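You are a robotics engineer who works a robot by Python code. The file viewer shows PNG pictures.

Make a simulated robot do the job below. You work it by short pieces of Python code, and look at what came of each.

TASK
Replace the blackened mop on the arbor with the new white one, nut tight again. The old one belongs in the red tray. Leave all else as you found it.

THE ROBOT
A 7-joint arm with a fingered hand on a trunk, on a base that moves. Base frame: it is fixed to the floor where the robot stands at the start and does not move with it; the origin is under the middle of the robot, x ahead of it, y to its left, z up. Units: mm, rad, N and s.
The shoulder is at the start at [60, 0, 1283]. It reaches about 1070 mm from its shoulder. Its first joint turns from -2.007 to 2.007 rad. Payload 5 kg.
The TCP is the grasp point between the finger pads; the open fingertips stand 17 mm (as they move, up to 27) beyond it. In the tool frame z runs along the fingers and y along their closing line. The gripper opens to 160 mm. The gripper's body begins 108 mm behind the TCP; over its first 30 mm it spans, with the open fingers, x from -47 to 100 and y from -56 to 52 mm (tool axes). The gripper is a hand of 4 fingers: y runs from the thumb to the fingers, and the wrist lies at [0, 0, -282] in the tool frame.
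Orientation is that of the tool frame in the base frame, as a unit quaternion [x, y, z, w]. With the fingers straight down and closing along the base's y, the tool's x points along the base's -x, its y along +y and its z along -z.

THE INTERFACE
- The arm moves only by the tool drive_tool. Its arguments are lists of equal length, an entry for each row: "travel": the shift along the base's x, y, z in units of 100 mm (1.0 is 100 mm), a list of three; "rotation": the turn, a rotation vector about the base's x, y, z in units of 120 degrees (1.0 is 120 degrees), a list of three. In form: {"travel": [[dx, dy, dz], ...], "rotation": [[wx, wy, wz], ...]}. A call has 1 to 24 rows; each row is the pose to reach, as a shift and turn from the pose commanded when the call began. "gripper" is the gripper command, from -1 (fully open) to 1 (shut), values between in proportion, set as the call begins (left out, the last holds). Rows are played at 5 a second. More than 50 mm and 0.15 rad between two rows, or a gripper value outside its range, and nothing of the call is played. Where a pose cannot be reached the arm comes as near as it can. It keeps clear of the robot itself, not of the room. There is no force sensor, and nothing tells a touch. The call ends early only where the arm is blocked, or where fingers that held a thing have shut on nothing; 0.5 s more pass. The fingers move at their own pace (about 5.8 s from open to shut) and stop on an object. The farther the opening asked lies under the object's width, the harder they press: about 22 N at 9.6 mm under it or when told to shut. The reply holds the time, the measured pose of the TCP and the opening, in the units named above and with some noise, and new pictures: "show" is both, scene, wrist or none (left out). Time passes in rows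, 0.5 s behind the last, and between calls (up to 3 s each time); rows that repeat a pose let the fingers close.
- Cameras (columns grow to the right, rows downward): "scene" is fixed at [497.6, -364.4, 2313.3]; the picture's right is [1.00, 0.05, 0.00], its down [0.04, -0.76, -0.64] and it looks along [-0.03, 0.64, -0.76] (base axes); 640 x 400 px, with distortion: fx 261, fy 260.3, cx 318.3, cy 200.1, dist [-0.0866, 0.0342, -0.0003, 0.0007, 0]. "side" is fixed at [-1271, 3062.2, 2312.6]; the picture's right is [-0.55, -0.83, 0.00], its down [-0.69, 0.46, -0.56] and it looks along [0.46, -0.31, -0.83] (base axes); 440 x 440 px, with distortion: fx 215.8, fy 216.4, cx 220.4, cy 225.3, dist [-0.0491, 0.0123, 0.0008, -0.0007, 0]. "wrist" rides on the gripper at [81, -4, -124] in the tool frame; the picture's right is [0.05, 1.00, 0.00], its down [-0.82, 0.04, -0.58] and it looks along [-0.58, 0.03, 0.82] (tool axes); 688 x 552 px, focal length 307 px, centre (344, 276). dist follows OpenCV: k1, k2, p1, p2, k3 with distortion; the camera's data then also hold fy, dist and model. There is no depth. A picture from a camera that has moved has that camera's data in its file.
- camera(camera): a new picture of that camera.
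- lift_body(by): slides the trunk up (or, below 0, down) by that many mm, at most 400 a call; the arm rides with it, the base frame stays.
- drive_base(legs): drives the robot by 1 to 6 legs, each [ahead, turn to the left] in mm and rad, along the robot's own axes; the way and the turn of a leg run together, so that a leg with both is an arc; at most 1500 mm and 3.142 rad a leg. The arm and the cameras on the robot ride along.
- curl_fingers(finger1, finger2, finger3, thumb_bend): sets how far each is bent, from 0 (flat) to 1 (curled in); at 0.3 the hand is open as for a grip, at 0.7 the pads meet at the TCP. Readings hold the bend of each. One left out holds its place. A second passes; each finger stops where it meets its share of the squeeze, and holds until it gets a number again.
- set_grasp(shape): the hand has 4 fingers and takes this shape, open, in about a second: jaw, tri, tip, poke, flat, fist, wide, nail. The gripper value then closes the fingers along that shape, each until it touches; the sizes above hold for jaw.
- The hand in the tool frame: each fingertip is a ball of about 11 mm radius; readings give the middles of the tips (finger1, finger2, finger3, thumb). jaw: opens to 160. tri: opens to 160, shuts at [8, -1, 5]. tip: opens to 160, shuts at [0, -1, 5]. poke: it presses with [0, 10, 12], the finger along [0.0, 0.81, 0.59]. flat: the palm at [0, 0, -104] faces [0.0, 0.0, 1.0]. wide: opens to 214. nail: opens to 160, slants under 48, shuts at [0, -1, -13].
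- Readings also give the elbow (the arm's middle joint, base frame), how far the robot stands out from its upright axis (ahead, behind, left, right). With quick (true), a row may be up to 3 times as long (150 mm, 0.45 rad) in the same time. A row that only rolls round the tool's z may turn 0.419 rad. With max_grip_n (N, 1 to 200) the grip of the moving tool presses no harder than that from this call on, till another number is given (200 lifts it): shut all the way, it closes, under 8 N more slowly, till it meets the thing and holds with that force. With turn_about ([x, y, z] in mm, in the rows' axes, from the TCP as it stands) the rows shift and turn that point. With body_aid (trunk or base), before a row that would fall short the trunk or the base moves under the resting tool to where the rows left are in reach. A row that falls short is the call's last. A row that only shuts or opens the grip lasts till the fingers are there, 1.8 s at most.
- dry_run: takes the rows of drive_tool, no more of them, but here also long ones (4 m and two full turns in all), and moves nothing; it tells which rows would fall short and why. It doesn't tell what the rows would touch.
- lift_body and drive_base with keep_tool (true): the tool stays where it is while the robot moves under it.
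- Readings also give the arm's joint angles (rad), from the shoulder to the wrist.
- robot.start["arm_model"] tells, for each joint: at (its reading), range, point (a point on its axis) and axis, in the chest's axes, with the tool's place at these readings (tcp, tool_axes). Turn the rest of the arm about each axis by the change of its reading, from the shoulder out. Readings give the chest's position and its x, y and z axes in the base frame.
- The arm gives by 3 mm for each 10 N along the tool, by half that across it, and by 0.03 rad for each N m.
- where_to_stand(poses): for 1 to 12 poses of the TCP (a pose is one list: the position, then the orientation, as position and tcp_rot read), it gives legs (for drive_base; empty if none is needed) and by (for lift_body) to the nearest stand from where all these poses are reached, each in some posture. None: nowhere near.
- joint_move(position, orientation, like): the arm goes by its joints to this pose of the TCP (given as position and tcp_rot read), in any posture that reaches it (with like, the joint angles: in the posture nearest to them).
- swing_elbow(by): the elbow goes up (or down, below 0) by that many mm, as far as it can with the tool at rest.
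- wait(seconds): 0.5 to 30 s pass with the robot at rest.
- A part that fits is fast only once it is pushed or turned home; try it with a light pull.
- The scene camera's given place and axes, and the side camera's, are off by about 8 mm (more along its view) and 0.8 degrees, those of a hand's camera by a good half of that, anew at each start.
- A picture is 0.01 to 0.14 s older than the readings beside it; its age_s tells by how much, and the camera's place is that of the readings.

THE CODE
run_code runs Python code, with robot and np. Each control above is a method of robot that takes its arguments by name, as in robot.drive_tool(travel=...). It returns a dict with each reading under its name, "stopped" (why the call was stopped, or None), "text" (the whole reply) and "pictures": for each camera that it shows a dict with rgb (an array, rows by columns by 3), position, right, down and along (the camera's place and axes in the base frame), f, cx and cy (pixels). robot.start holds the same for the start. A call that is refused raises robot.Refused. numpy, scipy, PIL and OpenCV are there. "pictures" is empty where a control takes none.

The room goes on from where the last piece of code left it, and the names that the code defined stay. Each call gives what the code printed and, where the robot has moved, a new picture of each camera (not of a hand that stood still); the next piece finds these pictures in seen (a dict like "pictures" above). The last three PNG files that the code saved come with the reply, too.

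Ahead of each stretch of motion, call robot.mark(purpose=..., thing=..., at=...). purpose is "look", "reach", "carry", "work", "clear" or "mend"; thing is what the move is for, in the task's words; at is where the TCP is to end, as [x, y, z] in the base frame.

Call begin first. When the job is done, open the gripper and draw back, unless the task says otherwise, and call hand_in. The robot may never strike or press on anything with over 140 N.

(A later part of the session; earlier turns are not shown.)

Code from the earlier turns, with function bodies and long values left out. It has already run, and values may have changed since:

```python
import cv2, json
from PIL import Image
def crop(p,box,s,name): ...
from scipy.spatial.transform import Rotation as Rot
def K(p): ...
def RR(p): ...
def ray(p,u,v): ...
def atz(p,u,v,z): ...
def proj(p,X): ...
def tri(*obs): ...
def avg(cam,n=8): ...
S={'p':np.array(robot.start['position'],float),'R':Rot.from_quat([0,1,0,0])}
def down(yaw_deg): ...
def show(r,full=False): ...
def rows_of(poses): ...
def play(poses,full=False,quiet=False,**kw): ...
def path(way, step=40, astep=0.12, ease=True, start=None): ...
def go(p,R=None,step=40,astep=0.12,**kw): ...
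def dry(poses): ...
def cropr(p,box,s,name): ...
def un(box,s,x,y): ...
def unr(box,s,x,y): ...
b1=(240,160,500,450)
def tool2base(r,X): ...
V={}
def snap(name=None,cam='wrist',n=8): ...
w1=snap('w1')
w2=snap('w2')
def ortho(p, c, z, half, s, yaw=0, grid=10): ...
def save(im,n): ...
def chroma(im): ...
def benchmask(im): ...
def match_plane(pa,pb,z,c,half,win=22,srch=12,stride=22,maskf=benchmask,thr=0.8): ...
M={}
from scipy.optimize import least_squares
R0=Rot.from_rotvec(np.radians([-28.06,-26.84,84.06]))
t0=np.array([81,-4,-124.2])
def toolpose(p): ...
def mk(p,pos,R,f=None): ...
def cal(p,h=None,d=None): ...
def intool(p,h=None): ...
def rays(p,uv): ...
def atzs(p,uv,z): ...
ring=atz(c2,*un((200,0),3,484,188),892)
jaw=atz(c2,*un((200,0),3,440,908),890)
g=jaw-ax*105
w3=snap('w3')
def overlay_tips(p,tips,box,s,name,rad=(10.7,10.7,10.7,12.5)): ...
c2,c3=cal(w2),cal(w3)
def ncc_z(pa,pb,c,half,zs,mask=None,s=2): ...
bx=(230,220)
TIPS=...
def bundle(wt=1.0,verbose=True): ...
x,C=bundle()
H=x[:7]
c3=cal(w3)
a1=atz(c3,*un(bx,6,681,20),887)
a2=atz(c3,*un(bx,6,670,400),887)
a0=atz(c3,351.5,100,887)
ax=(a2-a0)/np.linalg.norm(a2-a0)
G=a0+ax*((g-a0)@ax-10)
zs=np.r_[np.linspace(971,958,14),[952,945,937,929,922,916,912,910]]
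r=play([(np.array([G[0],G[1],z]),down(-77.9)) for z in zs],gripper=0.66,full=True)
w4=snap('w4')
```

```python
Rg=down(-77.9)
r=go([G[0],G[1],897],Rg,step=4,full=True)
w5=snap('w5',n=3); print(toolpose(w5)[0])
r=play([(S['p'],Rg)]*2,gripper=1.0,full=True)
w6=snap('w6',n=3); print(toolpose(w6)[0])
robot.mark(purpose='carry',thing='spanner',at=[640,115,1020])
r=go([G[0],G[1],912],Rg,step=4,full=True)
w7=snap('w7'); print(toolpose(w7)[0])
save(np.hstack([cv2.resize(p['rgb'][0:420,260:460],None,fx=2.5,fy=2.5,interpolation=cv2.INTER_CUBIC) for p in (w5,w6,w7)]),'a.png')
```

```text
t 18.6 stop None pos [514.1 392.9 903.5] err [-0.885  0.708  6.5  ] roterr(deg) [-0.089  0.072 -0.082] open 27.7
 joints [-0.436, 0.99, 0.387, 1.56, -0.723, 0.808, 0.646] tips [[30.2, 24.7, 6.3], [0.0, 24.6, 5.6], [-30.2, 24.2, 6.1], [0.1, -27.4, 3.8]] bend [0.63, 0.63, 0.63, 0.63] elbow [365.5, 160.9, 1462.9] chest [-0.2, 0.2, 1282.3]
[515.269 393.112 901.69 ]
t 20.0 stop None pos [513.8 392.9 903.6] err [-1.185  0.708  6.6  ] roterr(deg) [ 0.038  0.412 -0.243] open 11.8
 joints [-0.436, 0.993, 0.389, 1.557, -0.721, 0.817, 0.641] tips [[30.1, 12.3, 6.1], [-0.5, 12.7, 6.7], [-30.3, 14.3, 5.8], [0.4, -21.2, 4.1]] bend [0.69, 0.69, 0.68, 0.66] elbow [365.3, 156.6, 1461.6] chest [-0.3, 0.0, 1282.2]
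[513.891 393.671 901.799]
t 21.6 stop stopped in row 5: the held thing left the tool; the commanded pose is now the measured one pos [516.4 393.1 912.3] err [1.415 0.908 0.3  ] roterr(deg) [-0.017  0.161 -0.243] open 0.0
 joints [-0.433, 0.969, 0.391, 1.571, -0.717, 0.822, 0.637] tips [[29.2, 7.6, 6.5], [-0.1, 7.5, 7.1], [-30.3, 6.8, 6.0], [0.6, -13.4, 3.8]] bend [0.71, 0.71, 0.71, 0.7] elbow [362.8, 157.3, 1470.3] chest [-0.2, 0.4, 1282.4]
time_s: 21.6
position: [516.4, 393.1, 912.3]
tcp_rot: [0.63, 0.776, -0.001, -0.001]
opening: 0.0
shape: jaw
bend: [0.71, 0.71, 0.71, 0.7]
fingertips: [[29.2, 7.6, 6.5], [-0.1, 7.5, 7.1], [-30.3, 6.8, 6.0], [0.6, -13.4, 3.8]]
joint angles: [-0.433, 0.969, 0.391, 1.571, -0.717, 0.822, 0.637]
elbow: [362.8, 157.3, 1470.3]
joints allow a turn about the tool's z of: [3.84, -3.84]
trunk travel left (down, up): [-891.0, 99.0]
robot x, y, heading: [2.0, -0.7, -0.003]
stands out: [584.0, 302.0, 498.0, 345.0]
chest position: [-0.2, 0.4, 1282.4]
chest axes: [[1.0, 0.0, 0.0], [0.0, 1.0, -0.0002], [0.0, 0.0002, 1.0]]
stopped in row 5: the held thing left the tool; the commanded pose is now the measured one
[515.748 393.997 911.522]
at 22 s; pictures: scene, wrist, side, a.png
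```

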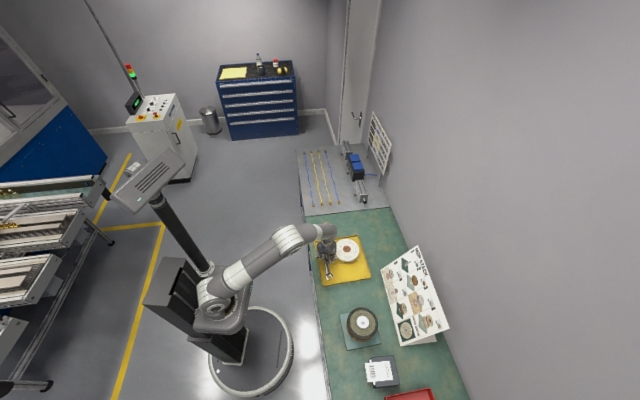

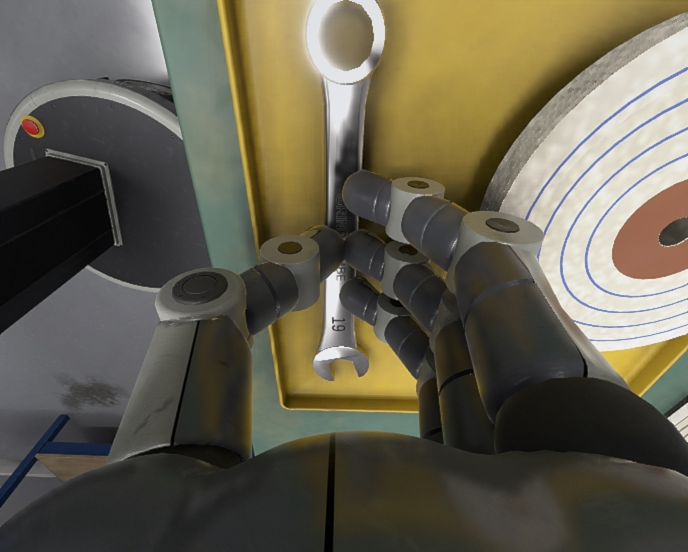

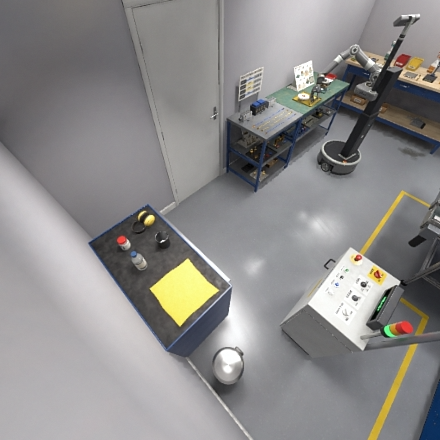

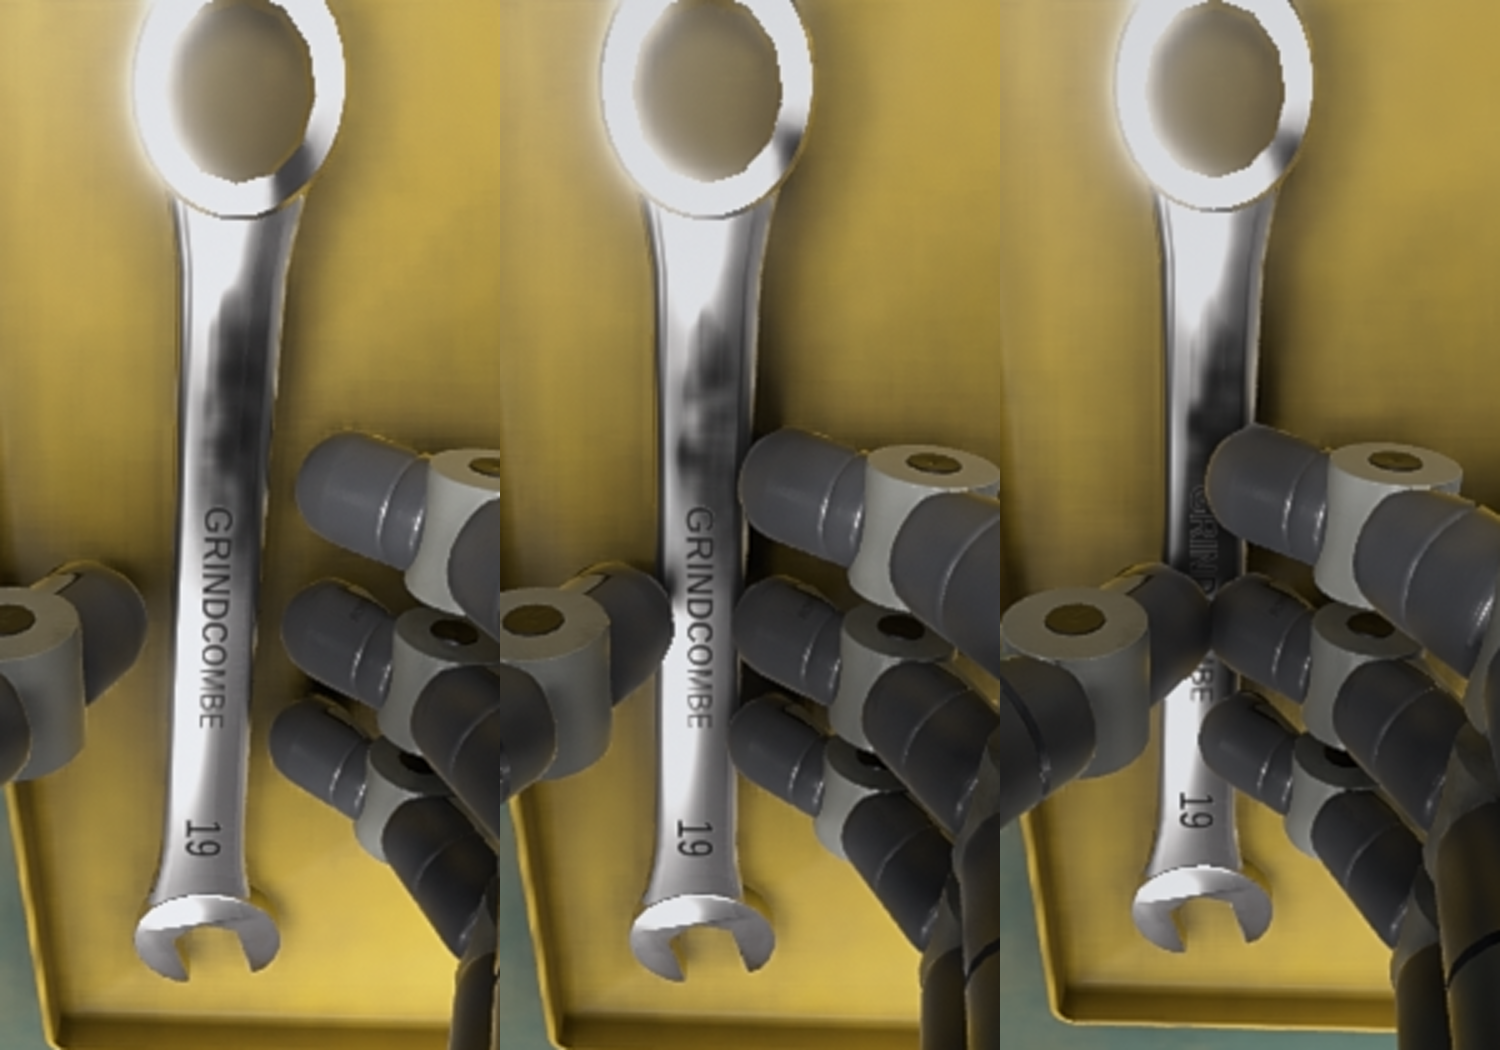

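```python
def fuse(p,usecmd=True):
    # best tool pose: commanded, read and camera-derived
    pt,Rt=toolpose(p); pr=np.array(p['read']['position']); Rr=Rot.from_quat(p['read']['tcp_rot']); pc,Rc=p['cmd']
    w=[1,1,2 if usecmd else 0]
    P=np.average([pt,pr,pc],0,w); R=Rot.concatenate([Rt,Rr,Rc]).mean(w)
    return P,R
def cam(p,usecmd=True):
    pt,Rt=fuse(p,usecmd); return mk(p,pt+Rt.apply(t0+H[:3]),Rt*Rot.from_rotvec(np.radians(H[3:6]))*R0,306.6+H[6])
def blue(p):
    f=p['rgb'].astype(float); m=(f[...,2]-f[...,0]>28)&(f[...,2]>120); m[:,:430]=False; v,u=np.nonzero(m); return np.c_[u,v].astype(float)
obs=[(cam(V[k]),blue(V[k])) for k in ('w2','w3','w4','w7')]
def res(x):
    o=[]
    for c,uv in obs:
        rr=np.linalg.norm(atzs(c,uv,x[2])[:,:2]-x[:2],axis=1); k=np.clip(np.round((rr-x[3])/x[4]),0,3); o.append(rr-x[3]-k*x[4])
    return np.concatenate(o)
s=least_squares(res,[642,447,928,34.3,10.1],loss='soft_l1',f_scale=.5); print('white mop',s.x,np.median(abs(s.fun))); WM=s.x
ct=intool(w3)
def atx(p,u,v,x):
    r=rays(p,[u,v])[0]; return p['position']+r*(x-p['position'][0])/r[0]
print('thumb knuckles',atx(ct,224,251,13),atx(ct,124,297,15),'finger',atx(ct,467,264,11),'nail tips',atx(ct,303,246,2),atx(ct,391,251,2))
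c7=cam(w7); save(ortho(c7,g,890,(135,30),6,yaw=-76.8),'b.png')
c1=cam(w1)
for z in (985,995,1005): print(z,'stud top',atz(c1,*un((290,285),10,460,606),z+20),'flange',atz(c1,*un((290,285),10,127,445),z),atz(c1,*un((290,285),10,800,430),z))
print('base corners',[atz(c1,*unr(b1,4,*e),895) for e in [(1010,1042),(305,1070)]])
save(ortho(cam(w2),WM[:2],WM[2],85,5),'c.png')
```

```text
white mop [638.437 448.312 932.175  33.339   9.838] 0.3834565814510569
thumb knuckles [ 13.    -51.867 -21.621] [ 15.    -72.478 -55.816] finger [ 11.     51.331 -21.251] nail tips [  2.    -22.269   4.357] [ 2.    22.588  2.793]
985 stud top [ 727.009    4.289 1005.   ] flange [732.32  -28.766 985.   ] [717.904  35.859 985.   ]
995 stud top [ 716.095    2.827 1015.   ] flange [722.164 -28.574 995.   ] [708.411  33.081 995.   ]
1005 stud top [ 705.18     1.366 1025.   ] flange [ 712.009  -28.382 1005.   ] [ 698.918   30.303 1005.   ]
base corners [array([ 635.371, -106.344,  895.   ]), array([595.953,  68.203, 895.   ])]
at 22 s; pictures: b.png, c.png
```

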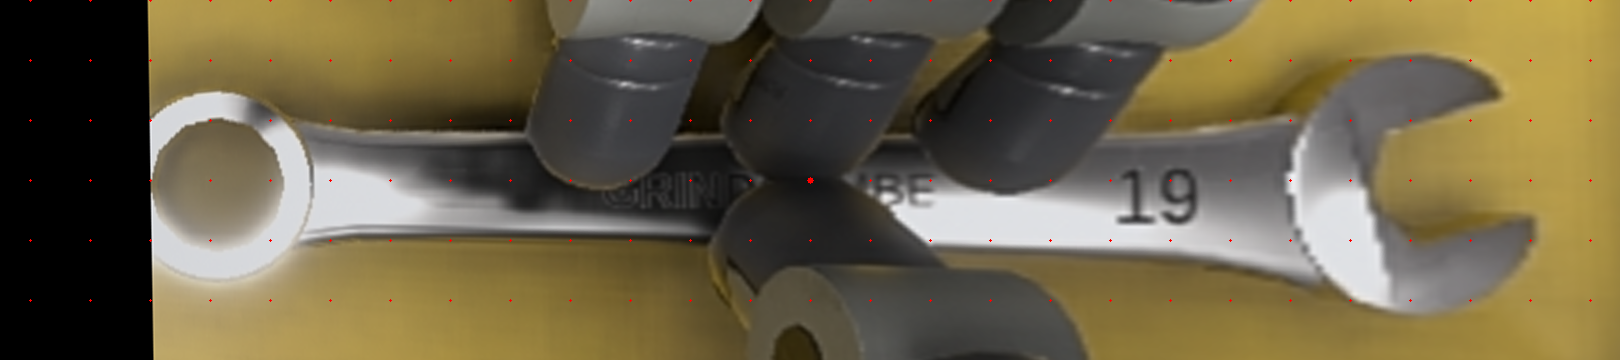

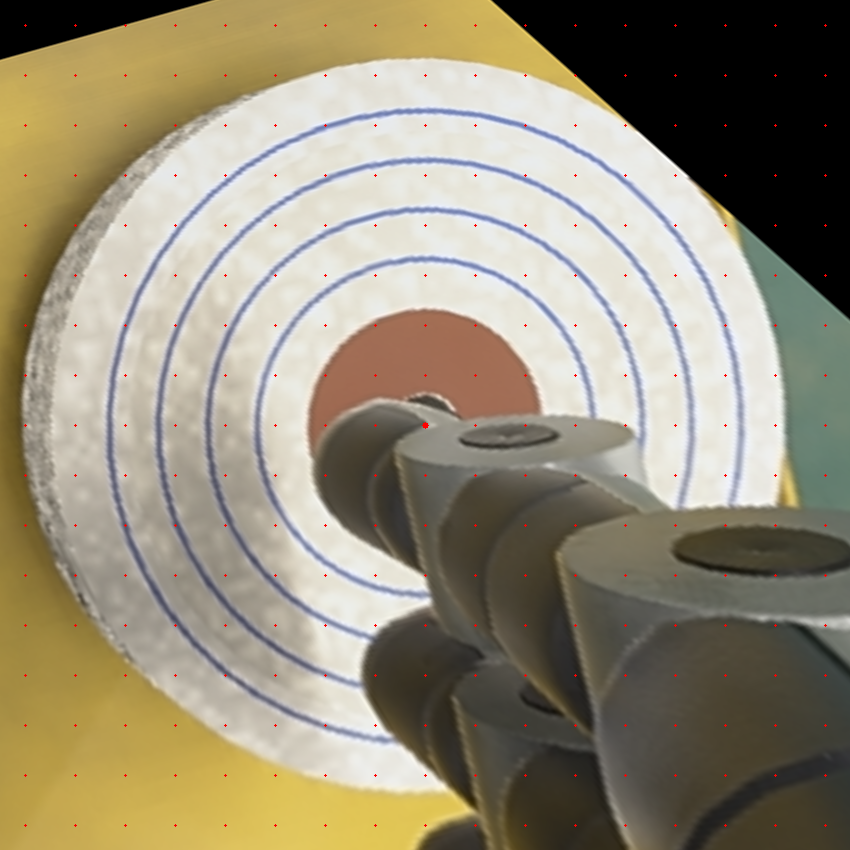

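```python
def U(deg): return np.array([np.cos(np.radians(deg)),np.sin(np.radians(deg)),0])
def P3(p,z): return np.array([p[0],p[1],z],float)
SP0=dict(mid=g.copy(),dir=-77.9)
G=g+U(-76.8)*35+U(13.2)*(-2.0-1.5); print(G)
robot.mark(purpose='mend',thing='spanner',at=[G[0],G[1],883])
go(P3(G,972),Rg,step=30)
robot.set_grasp(shape='nail')
Rg=down(102.6)
r=play(path([(P3(G,958),down(40)),(P3(G,935),Rg)],astep=0.148),gripper=0.66,full=True)
w8=snap('w8')
r=go(P3(G,910),Rg,step=12,full=True)
w9=snap('w9')
save(np.vstack([ortho(cam(w8),g,890,(135,30),6,yaw=-76.8),ortho(cam(w9),g,890,(135,30),6,yaw=-76.8)]),'b.png')
```

```text
[521.7   347.547 891.031]
t 22.9 stop None pos [522.4 347.2 973.3] err [ 0.7   -0.347  1.3  ] roterr(deg) [-0.017  0.161 -0.171] open 0.0
t 28.9 stop None pos [519.  347.3 935.4] err [-2.7   -0.247  0.4  ] roterr(deg) [-0.197  0.304  0.223] open 29.6
 joints [-0.066, 1.047, 0.815, 1.676, -1.236, 1.023, -2.339] tips [[29.5, 124.9, -15.8], [-0.4, 23.8, -12.8], [-30.4, 124.1, -15.0], [-0.3, -26.6, -14.1]] bend [0.01, 0.68, 0.02, 0.54] elbow [405.5, 50.6, 1455.1] chest [-0.2, 0.4, 1282.8]
t 30.1 stop None pos [520.1 347.  911.9] err [-1.6   -0.547  1.9  ] roterr(deg) [-0.036  0.322  0.062] open 29.6
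 joints [-0.075, 1.093, 0.798, 1.662, -1.267, 0.998, -2.311] tips [[29.5, 124.9, -15.8], [-0.4, 23.8, -12.8], [-30.4, 124.1, -15.0], [-0.3, -26.6, -14.1]] bend [0.01, 0.68, 0.02, 0.54] elbow [412.2, 53.7, 1436.3] chest [-0.2, 0.3, 1282.0]
at 30 s; pictures: scene, wrist, side, b.png
```

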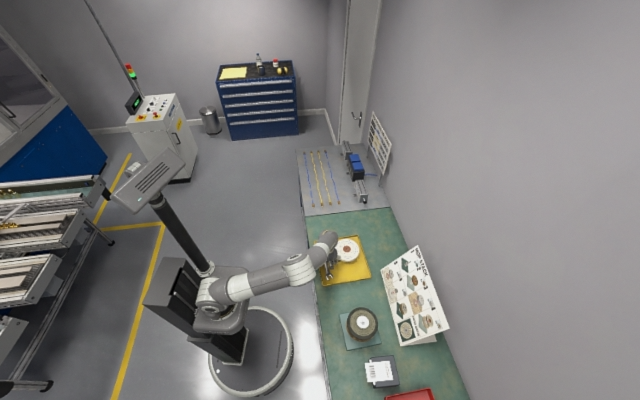

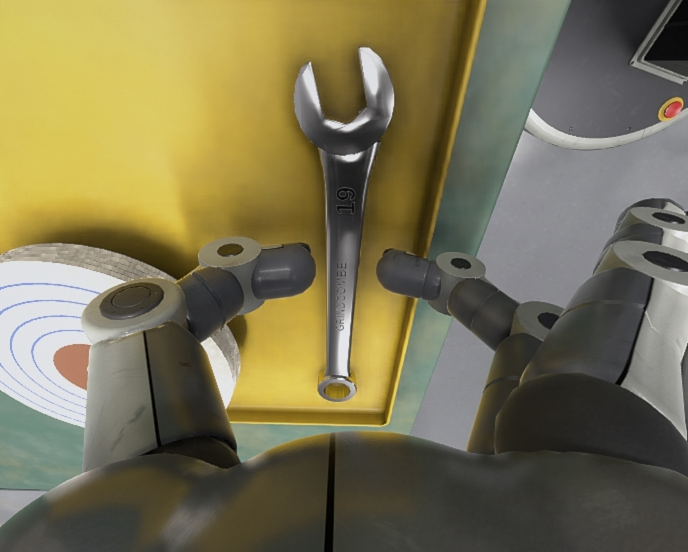

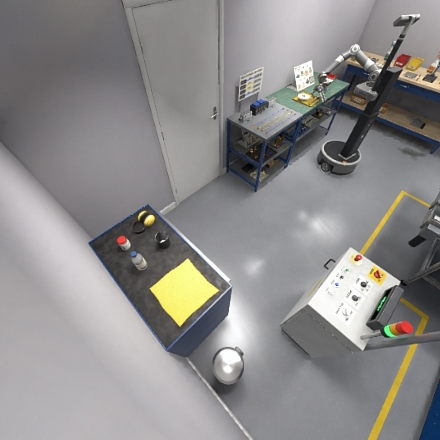

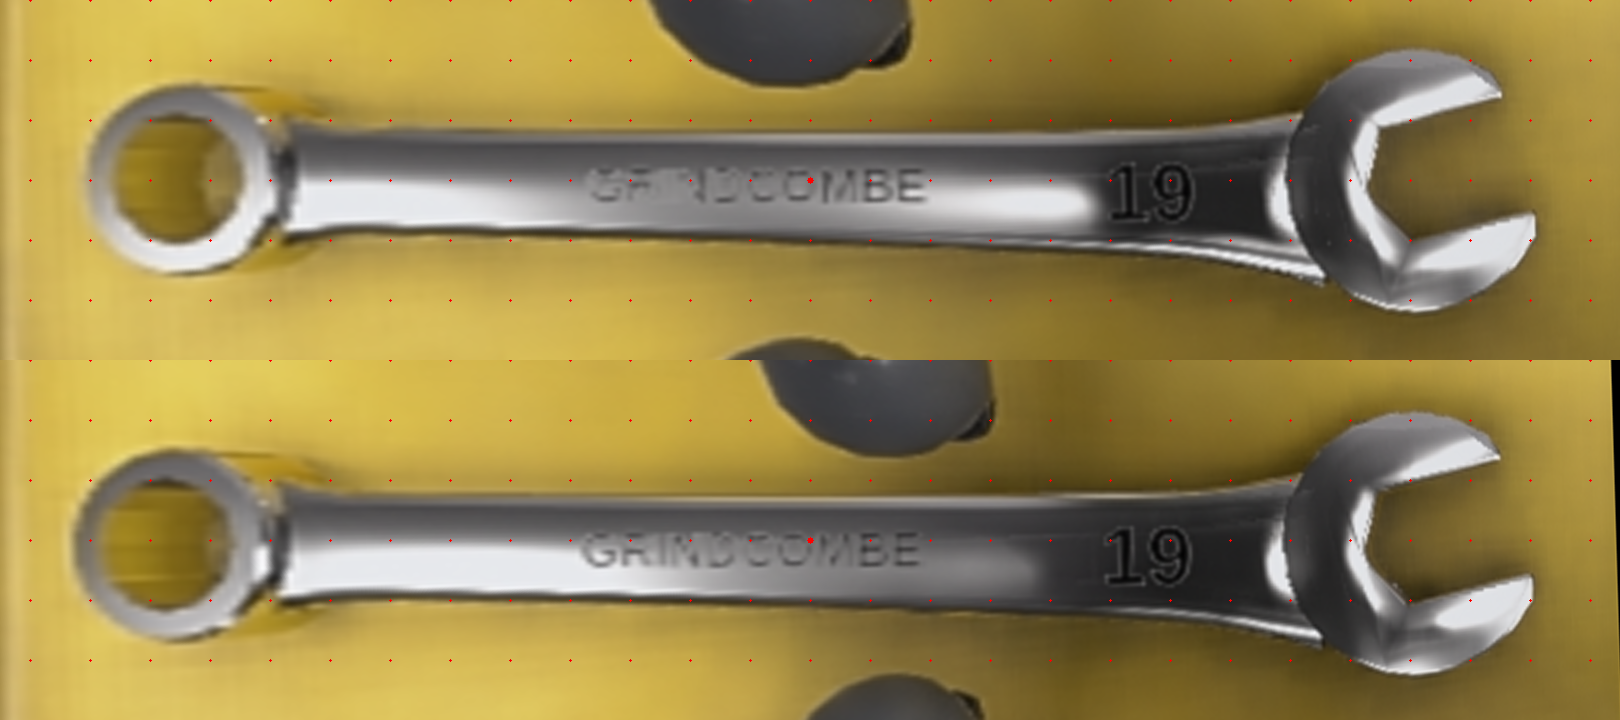

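```python
G=G+U(13)*0.8
r=go(P3(G,883),Rg,step=7,full=True)
wa=snap('wa',n=3); print(toolpose(wa)[0])
r=play([(S['p'],Rg)],gripper=1.0,full=True)
wb=snap('wb',n=3); print(toolpose(wb)[0])
def strip(ps,box,s,name): save(np.hstack([cv2.resize(p['rgb'][box[1]:box[3],box[0]:box[2]],None,fx=s,fy=s,interpolation=cv2.INTER_CUBIC) for p in ps]),name)
strip([wa,wb],(220,0,480,450),2.5,'a.png')
```

```text
t 31.6 stop None pos [521.3 347.1 888.7] err [-1.18  -0.627  5.7  ] roterr(deg) [-0.089  0.806 -0.009] open 29.1
 joints [-0.093, 1.136, 0.775, 1.632, -1.272, 0.981, -2.309] tips [[29.5, 124.9, -15.8], [0.0, 23.4, -12.7], [-30.4, 124.1, -15.0], [-0.3, -26.6, -14.1]] bend [0.01, 0.69, 0.02, 0.54] elbow [419.2, 63.6, 1420.9] chest [-0.7, -0.0, 1282.1]
[521.21  346.643 889.157]
t 34.9 stop None pos [522.1 346.4 886.8] err [-0.38  -1.327  3.8  ] roterr(deg) [ 0.161  0.018 -0.009] open 0.3
 joints [-0.093, 1.131, 0.77, 1.646, -1.288, 0.958, -2.281] tips [[30.1, 111.6, -5.7], [-0.8, 6.7, -15.5], [-29.9, 112.8, -5.8], [-0.1, -11.4, -15.7]] bend [0.13, 0.77, 0.12, 0.88] elbow [418.0, 62.8, 1424.3] chest [-0.5, 0.1, 1282.0]
[522.755 346.535 885.412]
at 35 s; pictures: scene, wrist, side, a.png
```

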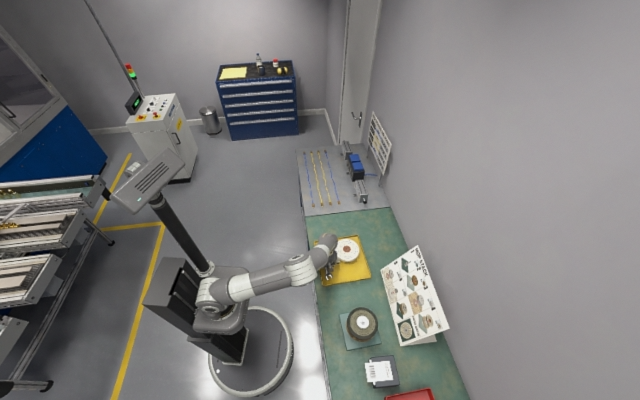

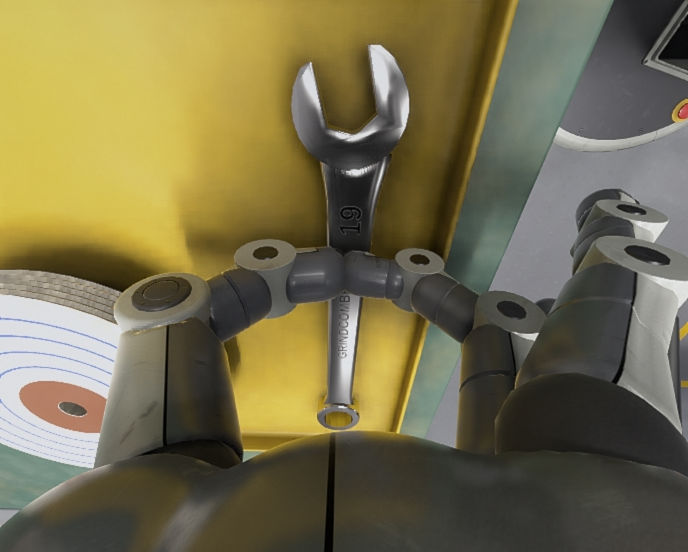

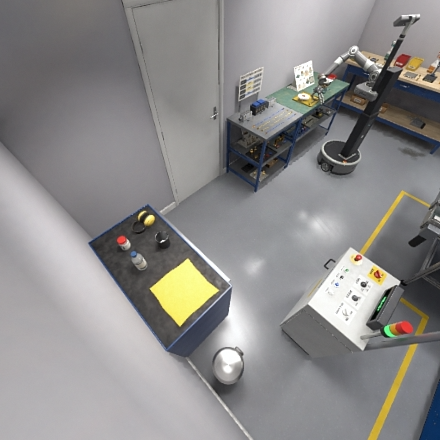

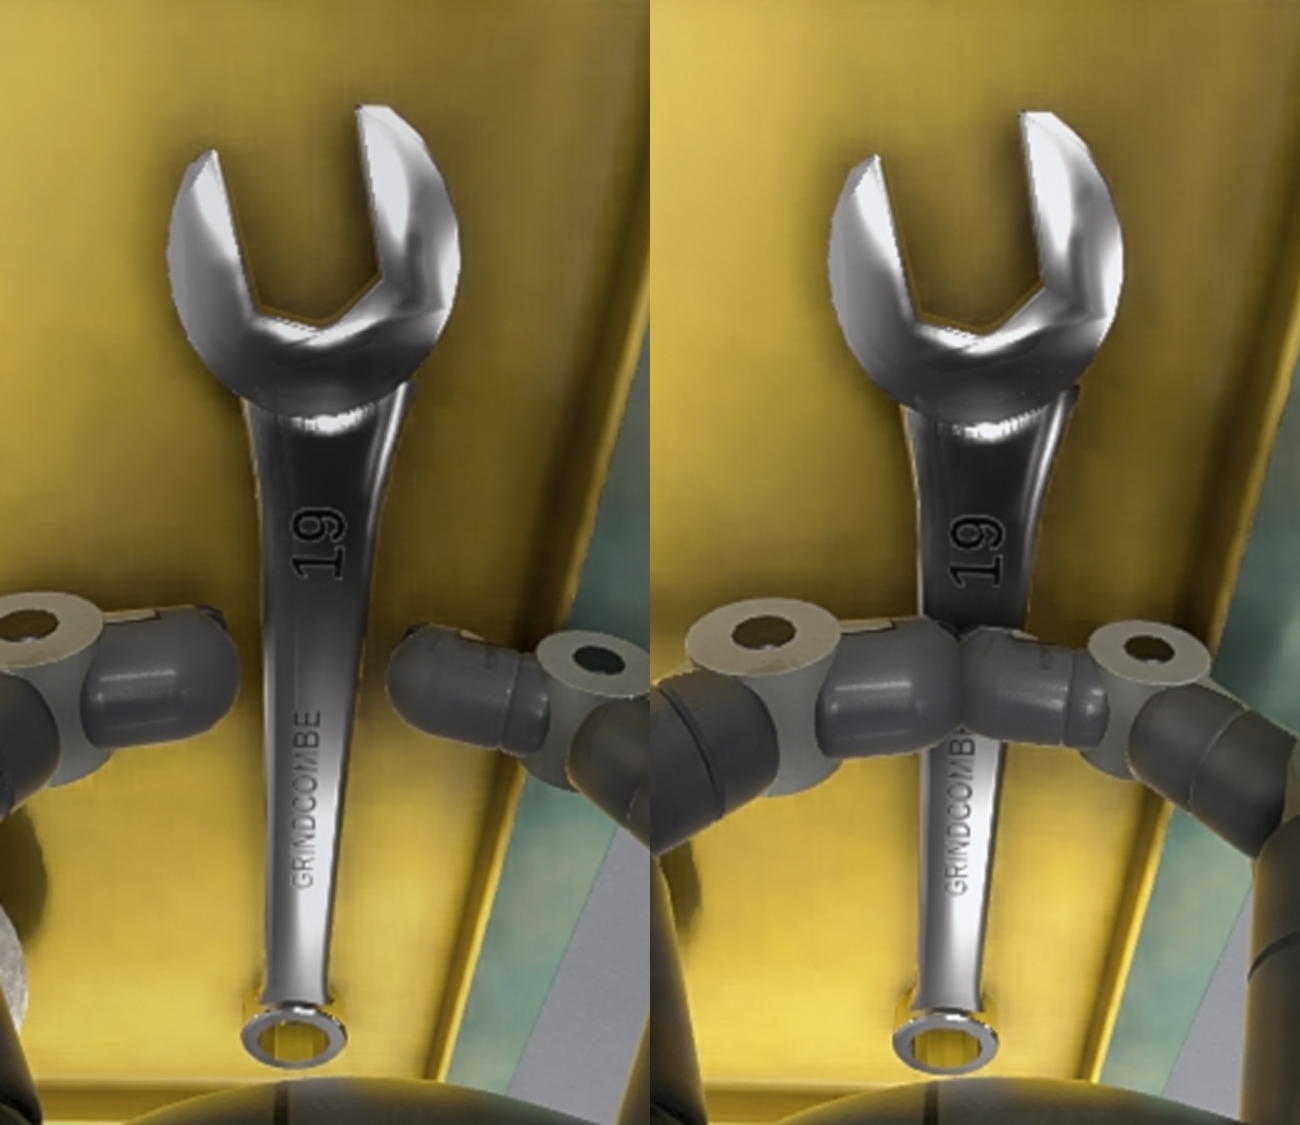

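```python
robot.mark(purpose='carry',thing='spanner',at=[G[0],G[1],898])
r=go(P3(G,898),Rg,step=6,full=True)
wc=snap('wc',n=3); print(toolpose(wc)[0])
strip([wb,wc],(220,0,480,450),2.5,'a.png')
```

```text
t 36.2 stop None pos [521.1 347.9 898.6] err [-1.38   0.173  0.6  ] roterr(deg) [-0.018  0.161  0.062] open 0.3
 joints [-0.089, 1.112, 0.78, 1.651, -1.272, 0.976, -2.295] tips [[30.4, 94.3, 4.7], [-0.4, 5.7, -13.4], [-29.7, 94.2, 5.7], [-0.1, -11.4, -15.7]] bend [0.27, 0.76, 0.27, 0.87] elbow [415.0, 59.2, 1426.9] chest [-0.2, 0.4, 1282.0]
[521.231 347.697 897.449]
at 36 s; pictures: scene, wrist, side, a.png
```

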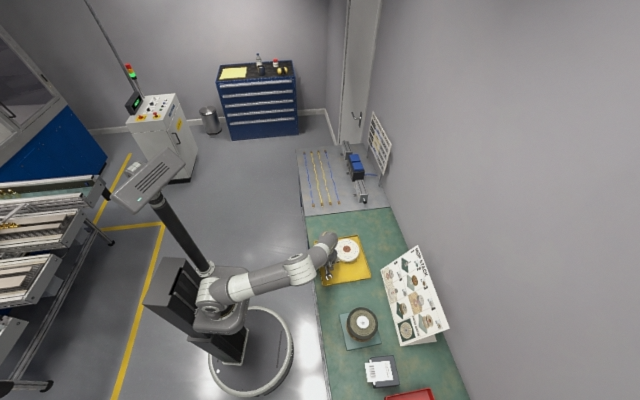

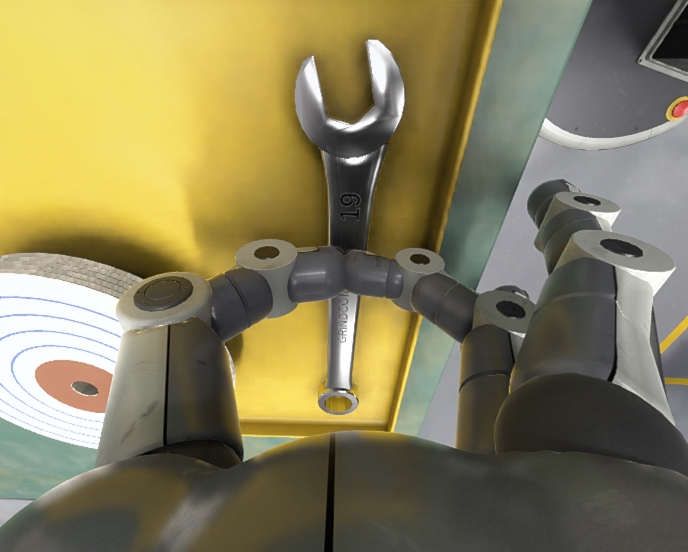

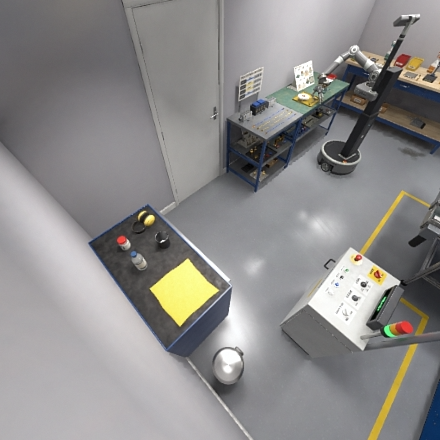

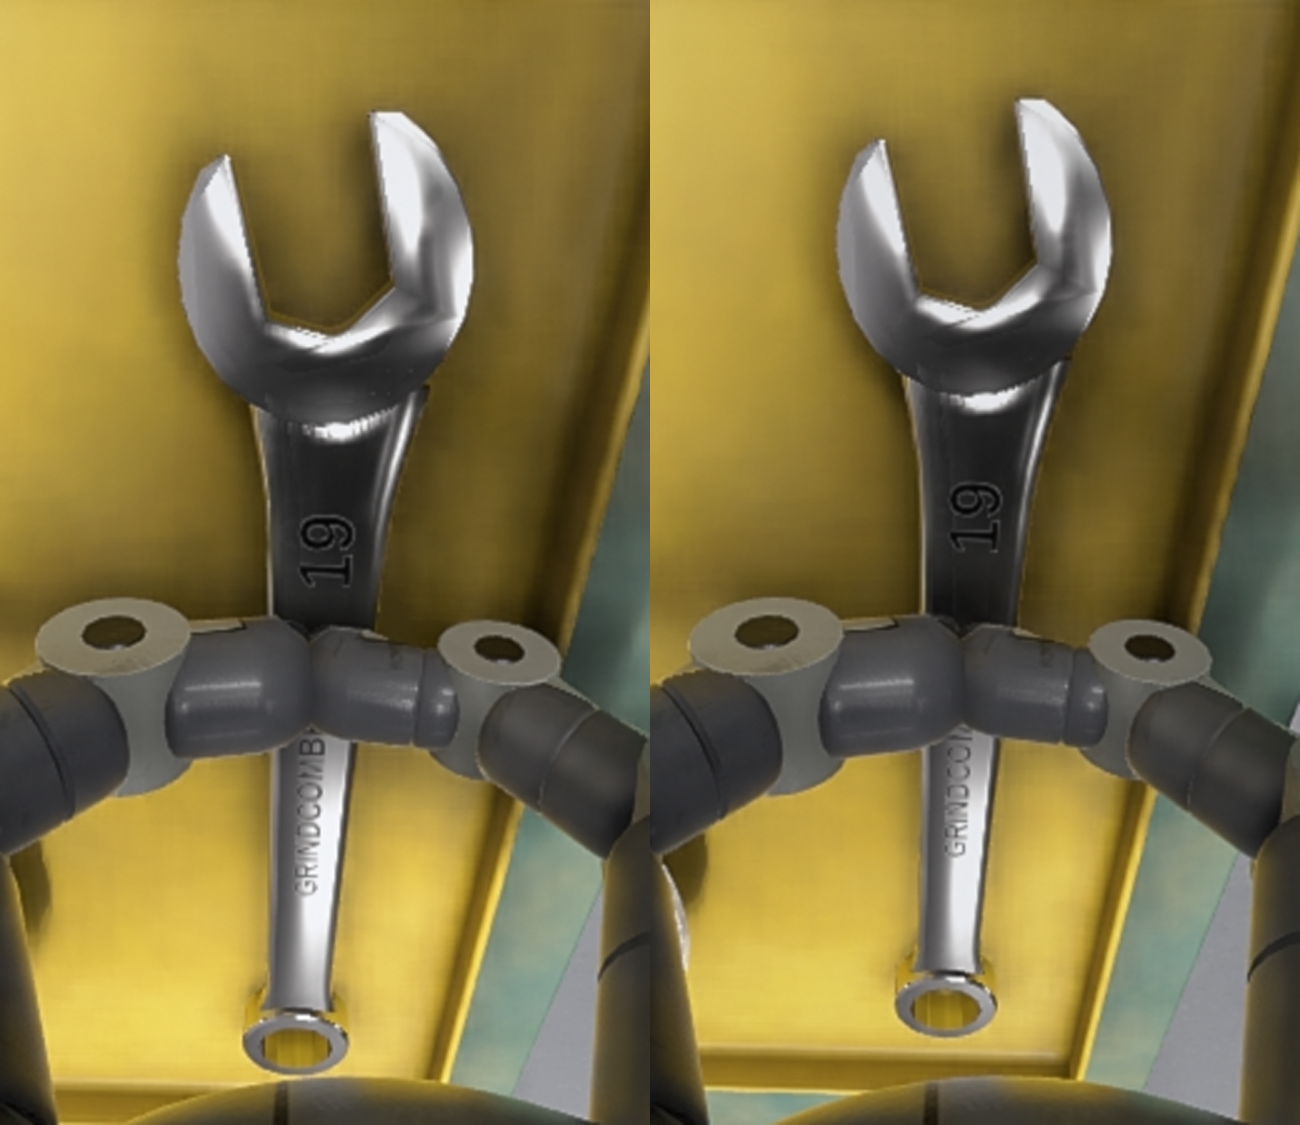

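```python
ca,cb=cam(w1),cam(w3)
rows=[]
for z in (890,895,900):
    rows.append(np.vstack([ortho(ca,(535,255),z,(45,45),5),ortho(cb,(535,255),z,(45,45),5)]))
save(np.hstack(rows),'a.png')
save(ortho(cam(w8),g,896,(165,70),5,yaw=-76.8),'b.png')
strip([w9,wa],(360,215,560,345),4,'c.png')
```

```text
at 36 s; pictures: a.png, b.png, c.png
```

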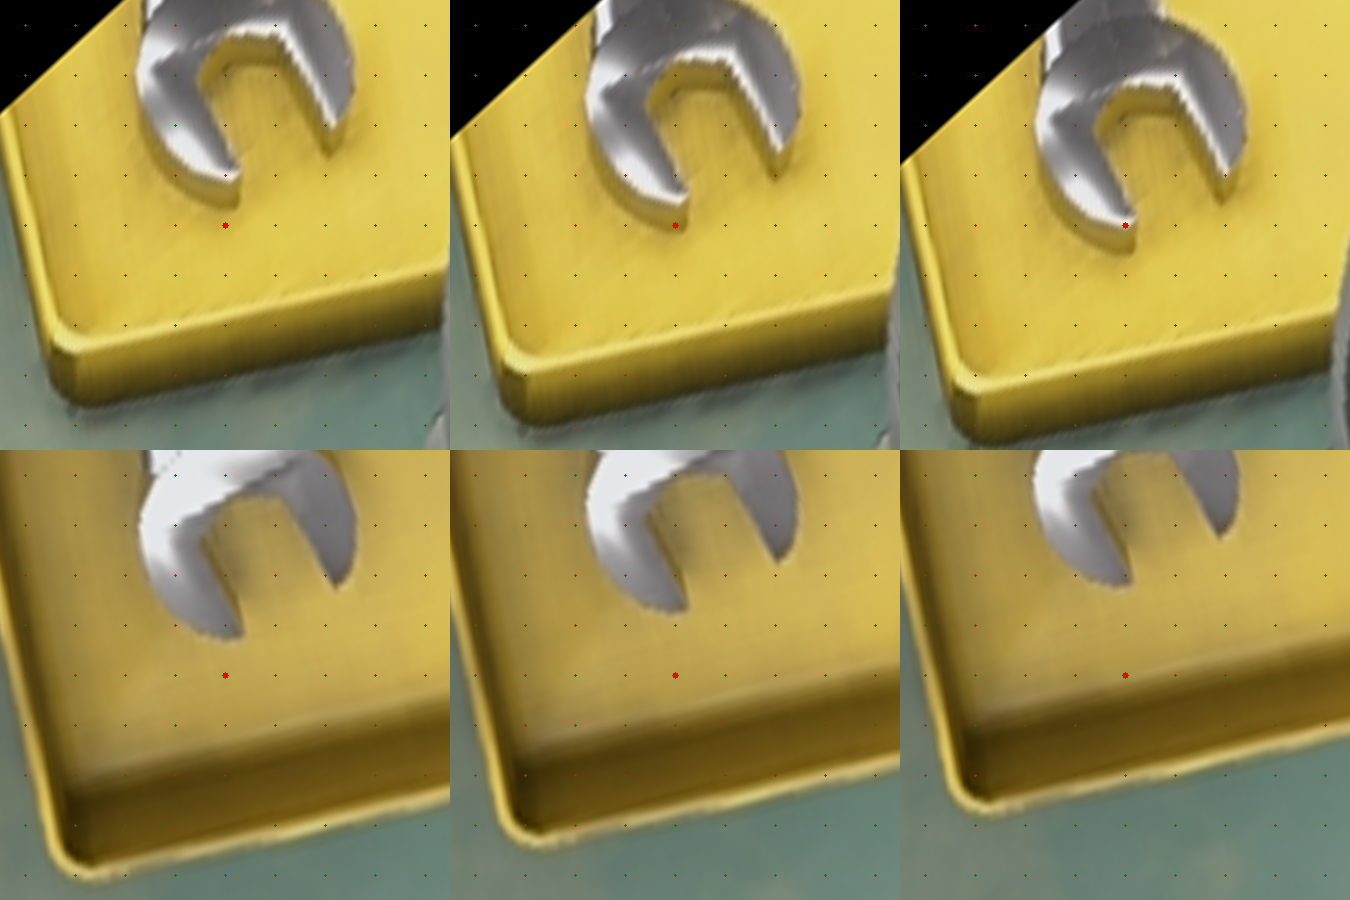

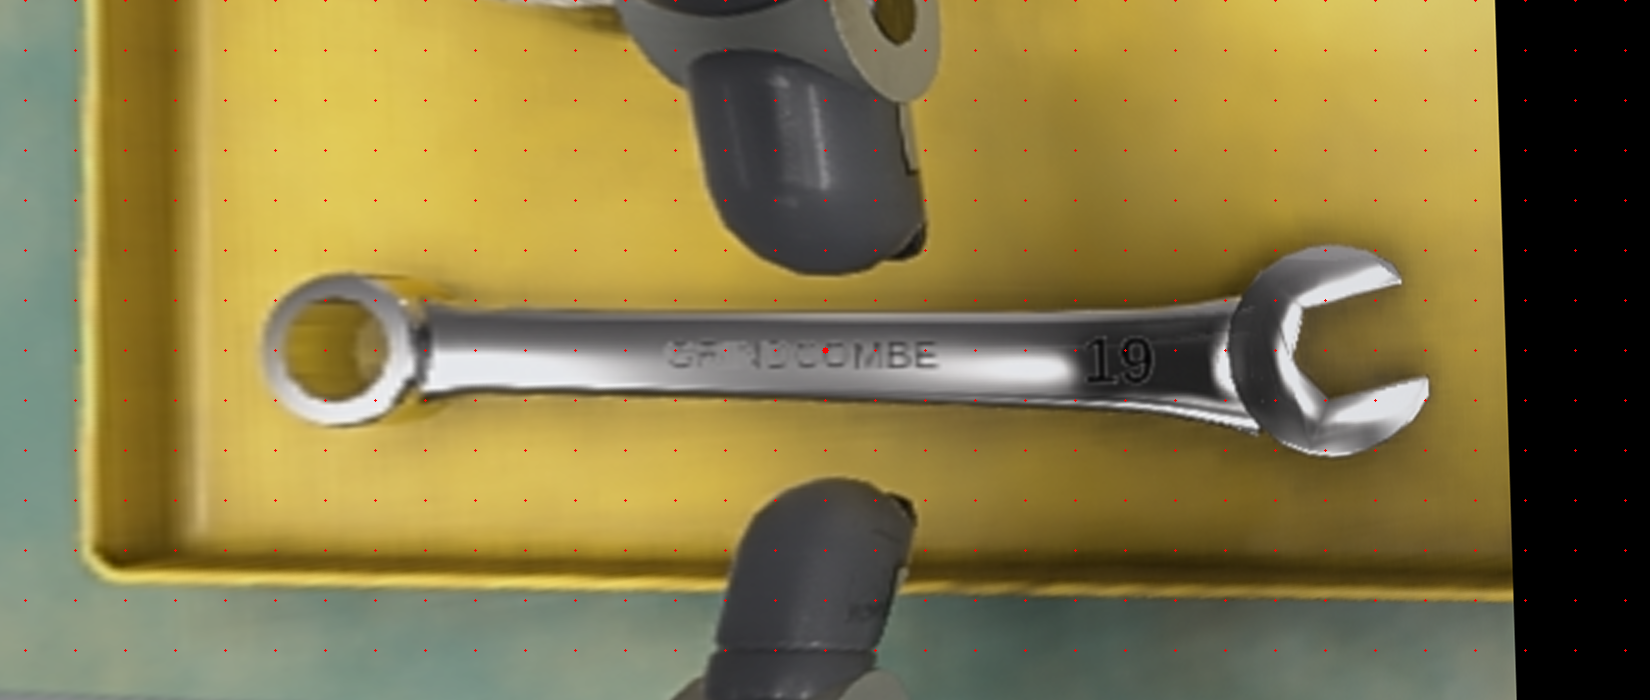

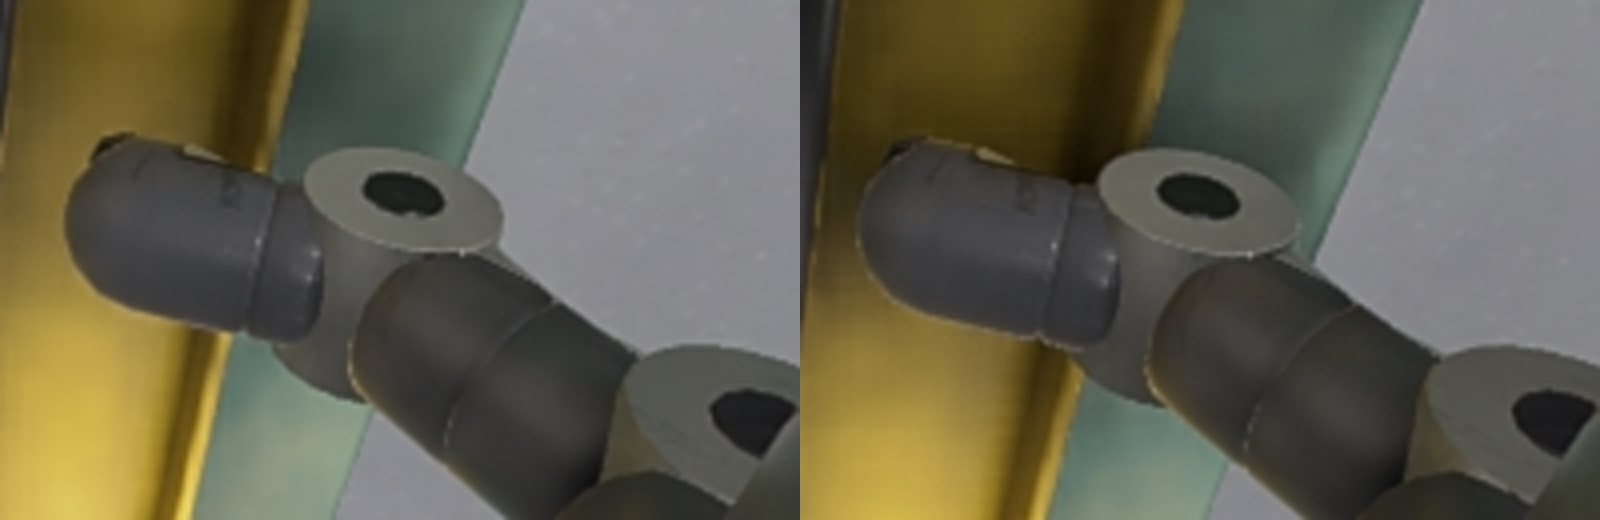

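```python
RING=g+U(-76.8)*(-98.7)+U(13.2)*(-1.0); print(RING)
robot.mark(purpose='mend',thing='spanner',at=[RING[0],RING[1],902])
go(P3(G,975),Rg,step=35)
robot.set_grasp(shape='jaw')
Rg=down(-77.5)
G=RING+U(12.5)*1.5
r=play(path([(P3((G+S['p'])/2,972),down(12.5)),(P3(G,950),Rg)],astep=0.148),gripper=0.48,full=True)
r=go(P3(G,918),Rg,step=14,full=True)
wd=snap('wd')
save(ortho(cam(wd),g,894.5,(165,70),5,yaw=-76.8),'b.png')
```

```text
[493.604 478.285 891.031]
t 37.5 stop None pos [521.7 344.5 974.5] err [-0.78  -3.227 -0.5  ] roterr(deg) [-0.018  0.161  0.062] open 1.5
t 43.5 stop None pos [492.9 476.4 950.9] err [-2.168 -2.21   0.9  ] roterr(deg) [-0.072 -0.089  0.162] open 41.3
 joints [-0.56, 0.991, 0.428, 1.401, -0.745, 0.998, 0.648] tips [[30.4, 31.1, 5.9], [0.4, 31.5, 6.4], [-29.9, 30.6, 6.9], [0.3, -34.5, 4.0]] bend [0.6, 0.6, 0.6, 0.6] elbow [342.1, 194.8, 1465.2] chest [0.3, 0.3, 1282.9]
t 44.6 stop None pos [493.3 478.4 917.1] err [-1.768 -0.21  -0.9  ] roterr(deg) [-0.089  0.072  0.252] open 41.3
 joints [-0.572, 1.045, 0.41, 1.382, -0.747, 0.955, 0.665] tips [[30.4, 31.1, 5.9], [0.4, 31.5, 6.4], [-29.9, 30.6, 6.9], [0.3, -34.5, 4.0]] bend [0.6, 0.6, 0.6, 0.6] elbow [347.4, 203.7, 1446.5] chest [0.3, 0.3, 1282.9]
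at 45 s; pictures: scene, wrist, side, b.png
```

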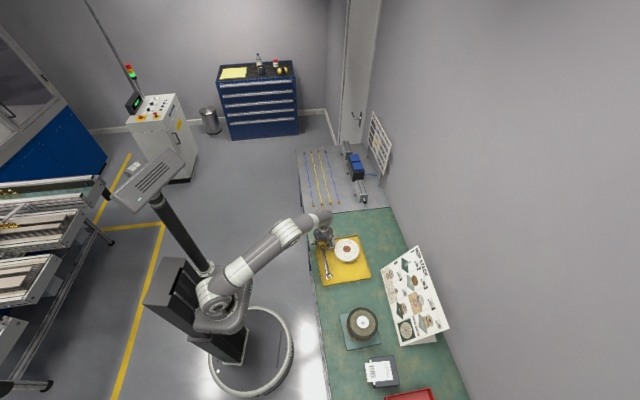

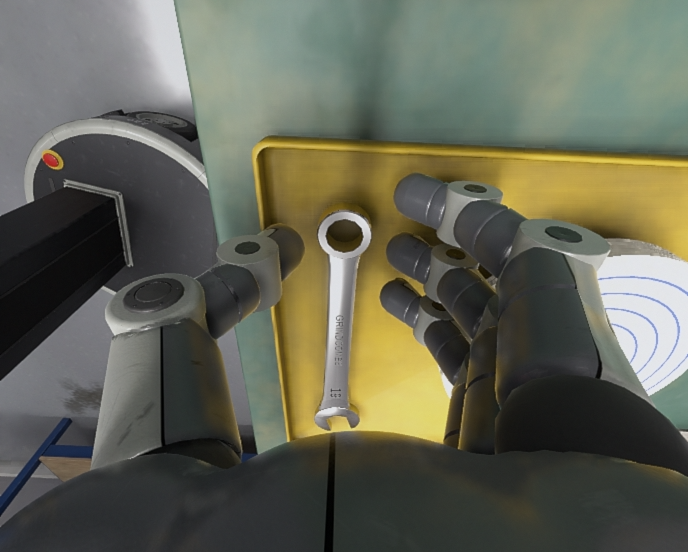

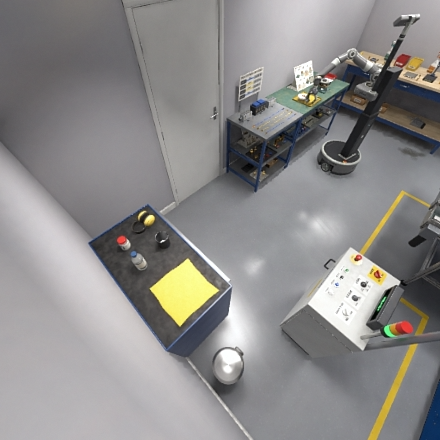

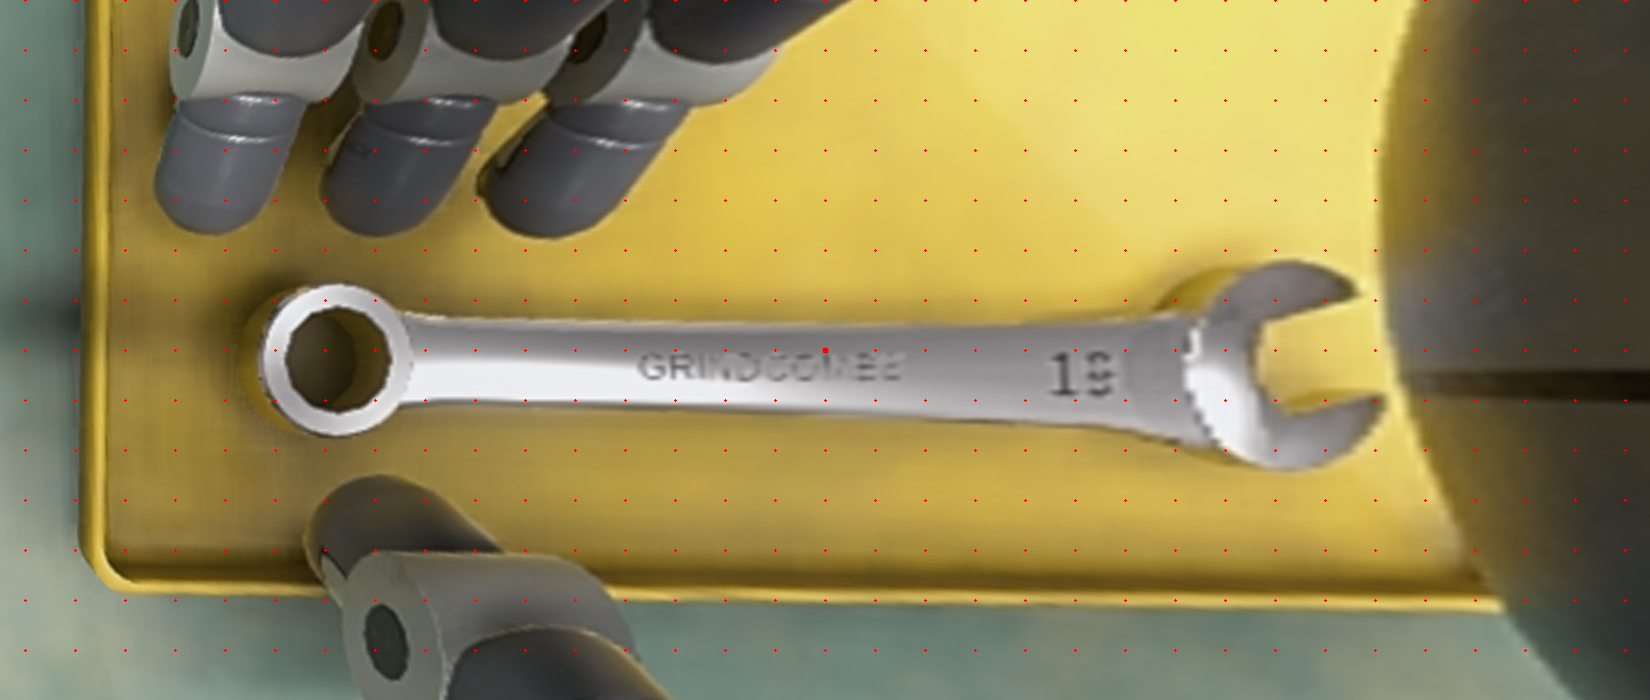

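```python
def gv(o): return 1-2*o/160
G=RING+U(12.5)*1.3+U(-77)*0.3
r=go(P3(G,901),Rg,step=7,gripper=gv(37),full=True)
r=play([(S['p'],Rg)],gripper=gv(23),full=True)
we=snap('we',n=3)
r=go(P3(G-U(-77.5)*8,919),Rg,step=6,full=True)
wf=snap('wf',n=3)
strip([we,wf],(220,130,480,450),3,'a.png')
```

```text
t 45.9 stop None pos [493.9 476.6 903.4] err [-1.04  -1.675  2.4  ] roterr(deg) [-0.089  0.072  0.323] open 36.5
 joints [-0.578, 1.072, 0.401, 1.377, -0.747, 0.929, 0.675] tips [[29.4, 28.9, 6.3], [-0.4, 29.0, 6.8], [-30.0, 29.0, 6.1], [-0.2, -31.2, 3.5]] bend [0.61, 0.61, 0.61, 0.61] elbow [349.2, 207.6, 1438.3] chest [0.2, 0.2, 1282.9]
t 47.2 stop None pos [494.  476.8 902.9] err [-0.94  -1.475  1.9  ] roterr(deg) [-0.107  0.233  0.323] open 23.5
 joints [-0.579, 1.073, 0.401, 1.374, -0.747, 0.93, 0.675] tips [[30.2, 19.9, 5.3], [-0.3, 25.1, 5.7], [-29.9, 20.2, 5.6], [0.1, -21.6, 3.1]] bend [0.65, 0.63, 0.65, 0.65] elbow [351.9, 209.7, 1435.5] chest [0.2, 0.1, 1282.9]
t 48.5 stop None pos [493.1 484.4 919.9] err [-0.109 -1.685  0.9  ] roterr(deg) [-0.107  0.233  0.323] open 23.5
 joints [-0.586, 1.051, 0.407, 1.367, -0.742, 0.962, 0.665] tips [[29.7, 22.2, 6.0], [0.1, 21.7, 5.8], [-30.2, 21.8, 7.1], [-0.3, -24.2, 3.1]] bend [0.64, 0.64, 0.64, 0.64] elbow [347.4, 208.6, 1442.3] chest [0.2, 0.2, 1282.9]
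at 49 s; pictures: scene, wrist, side, a.png
```

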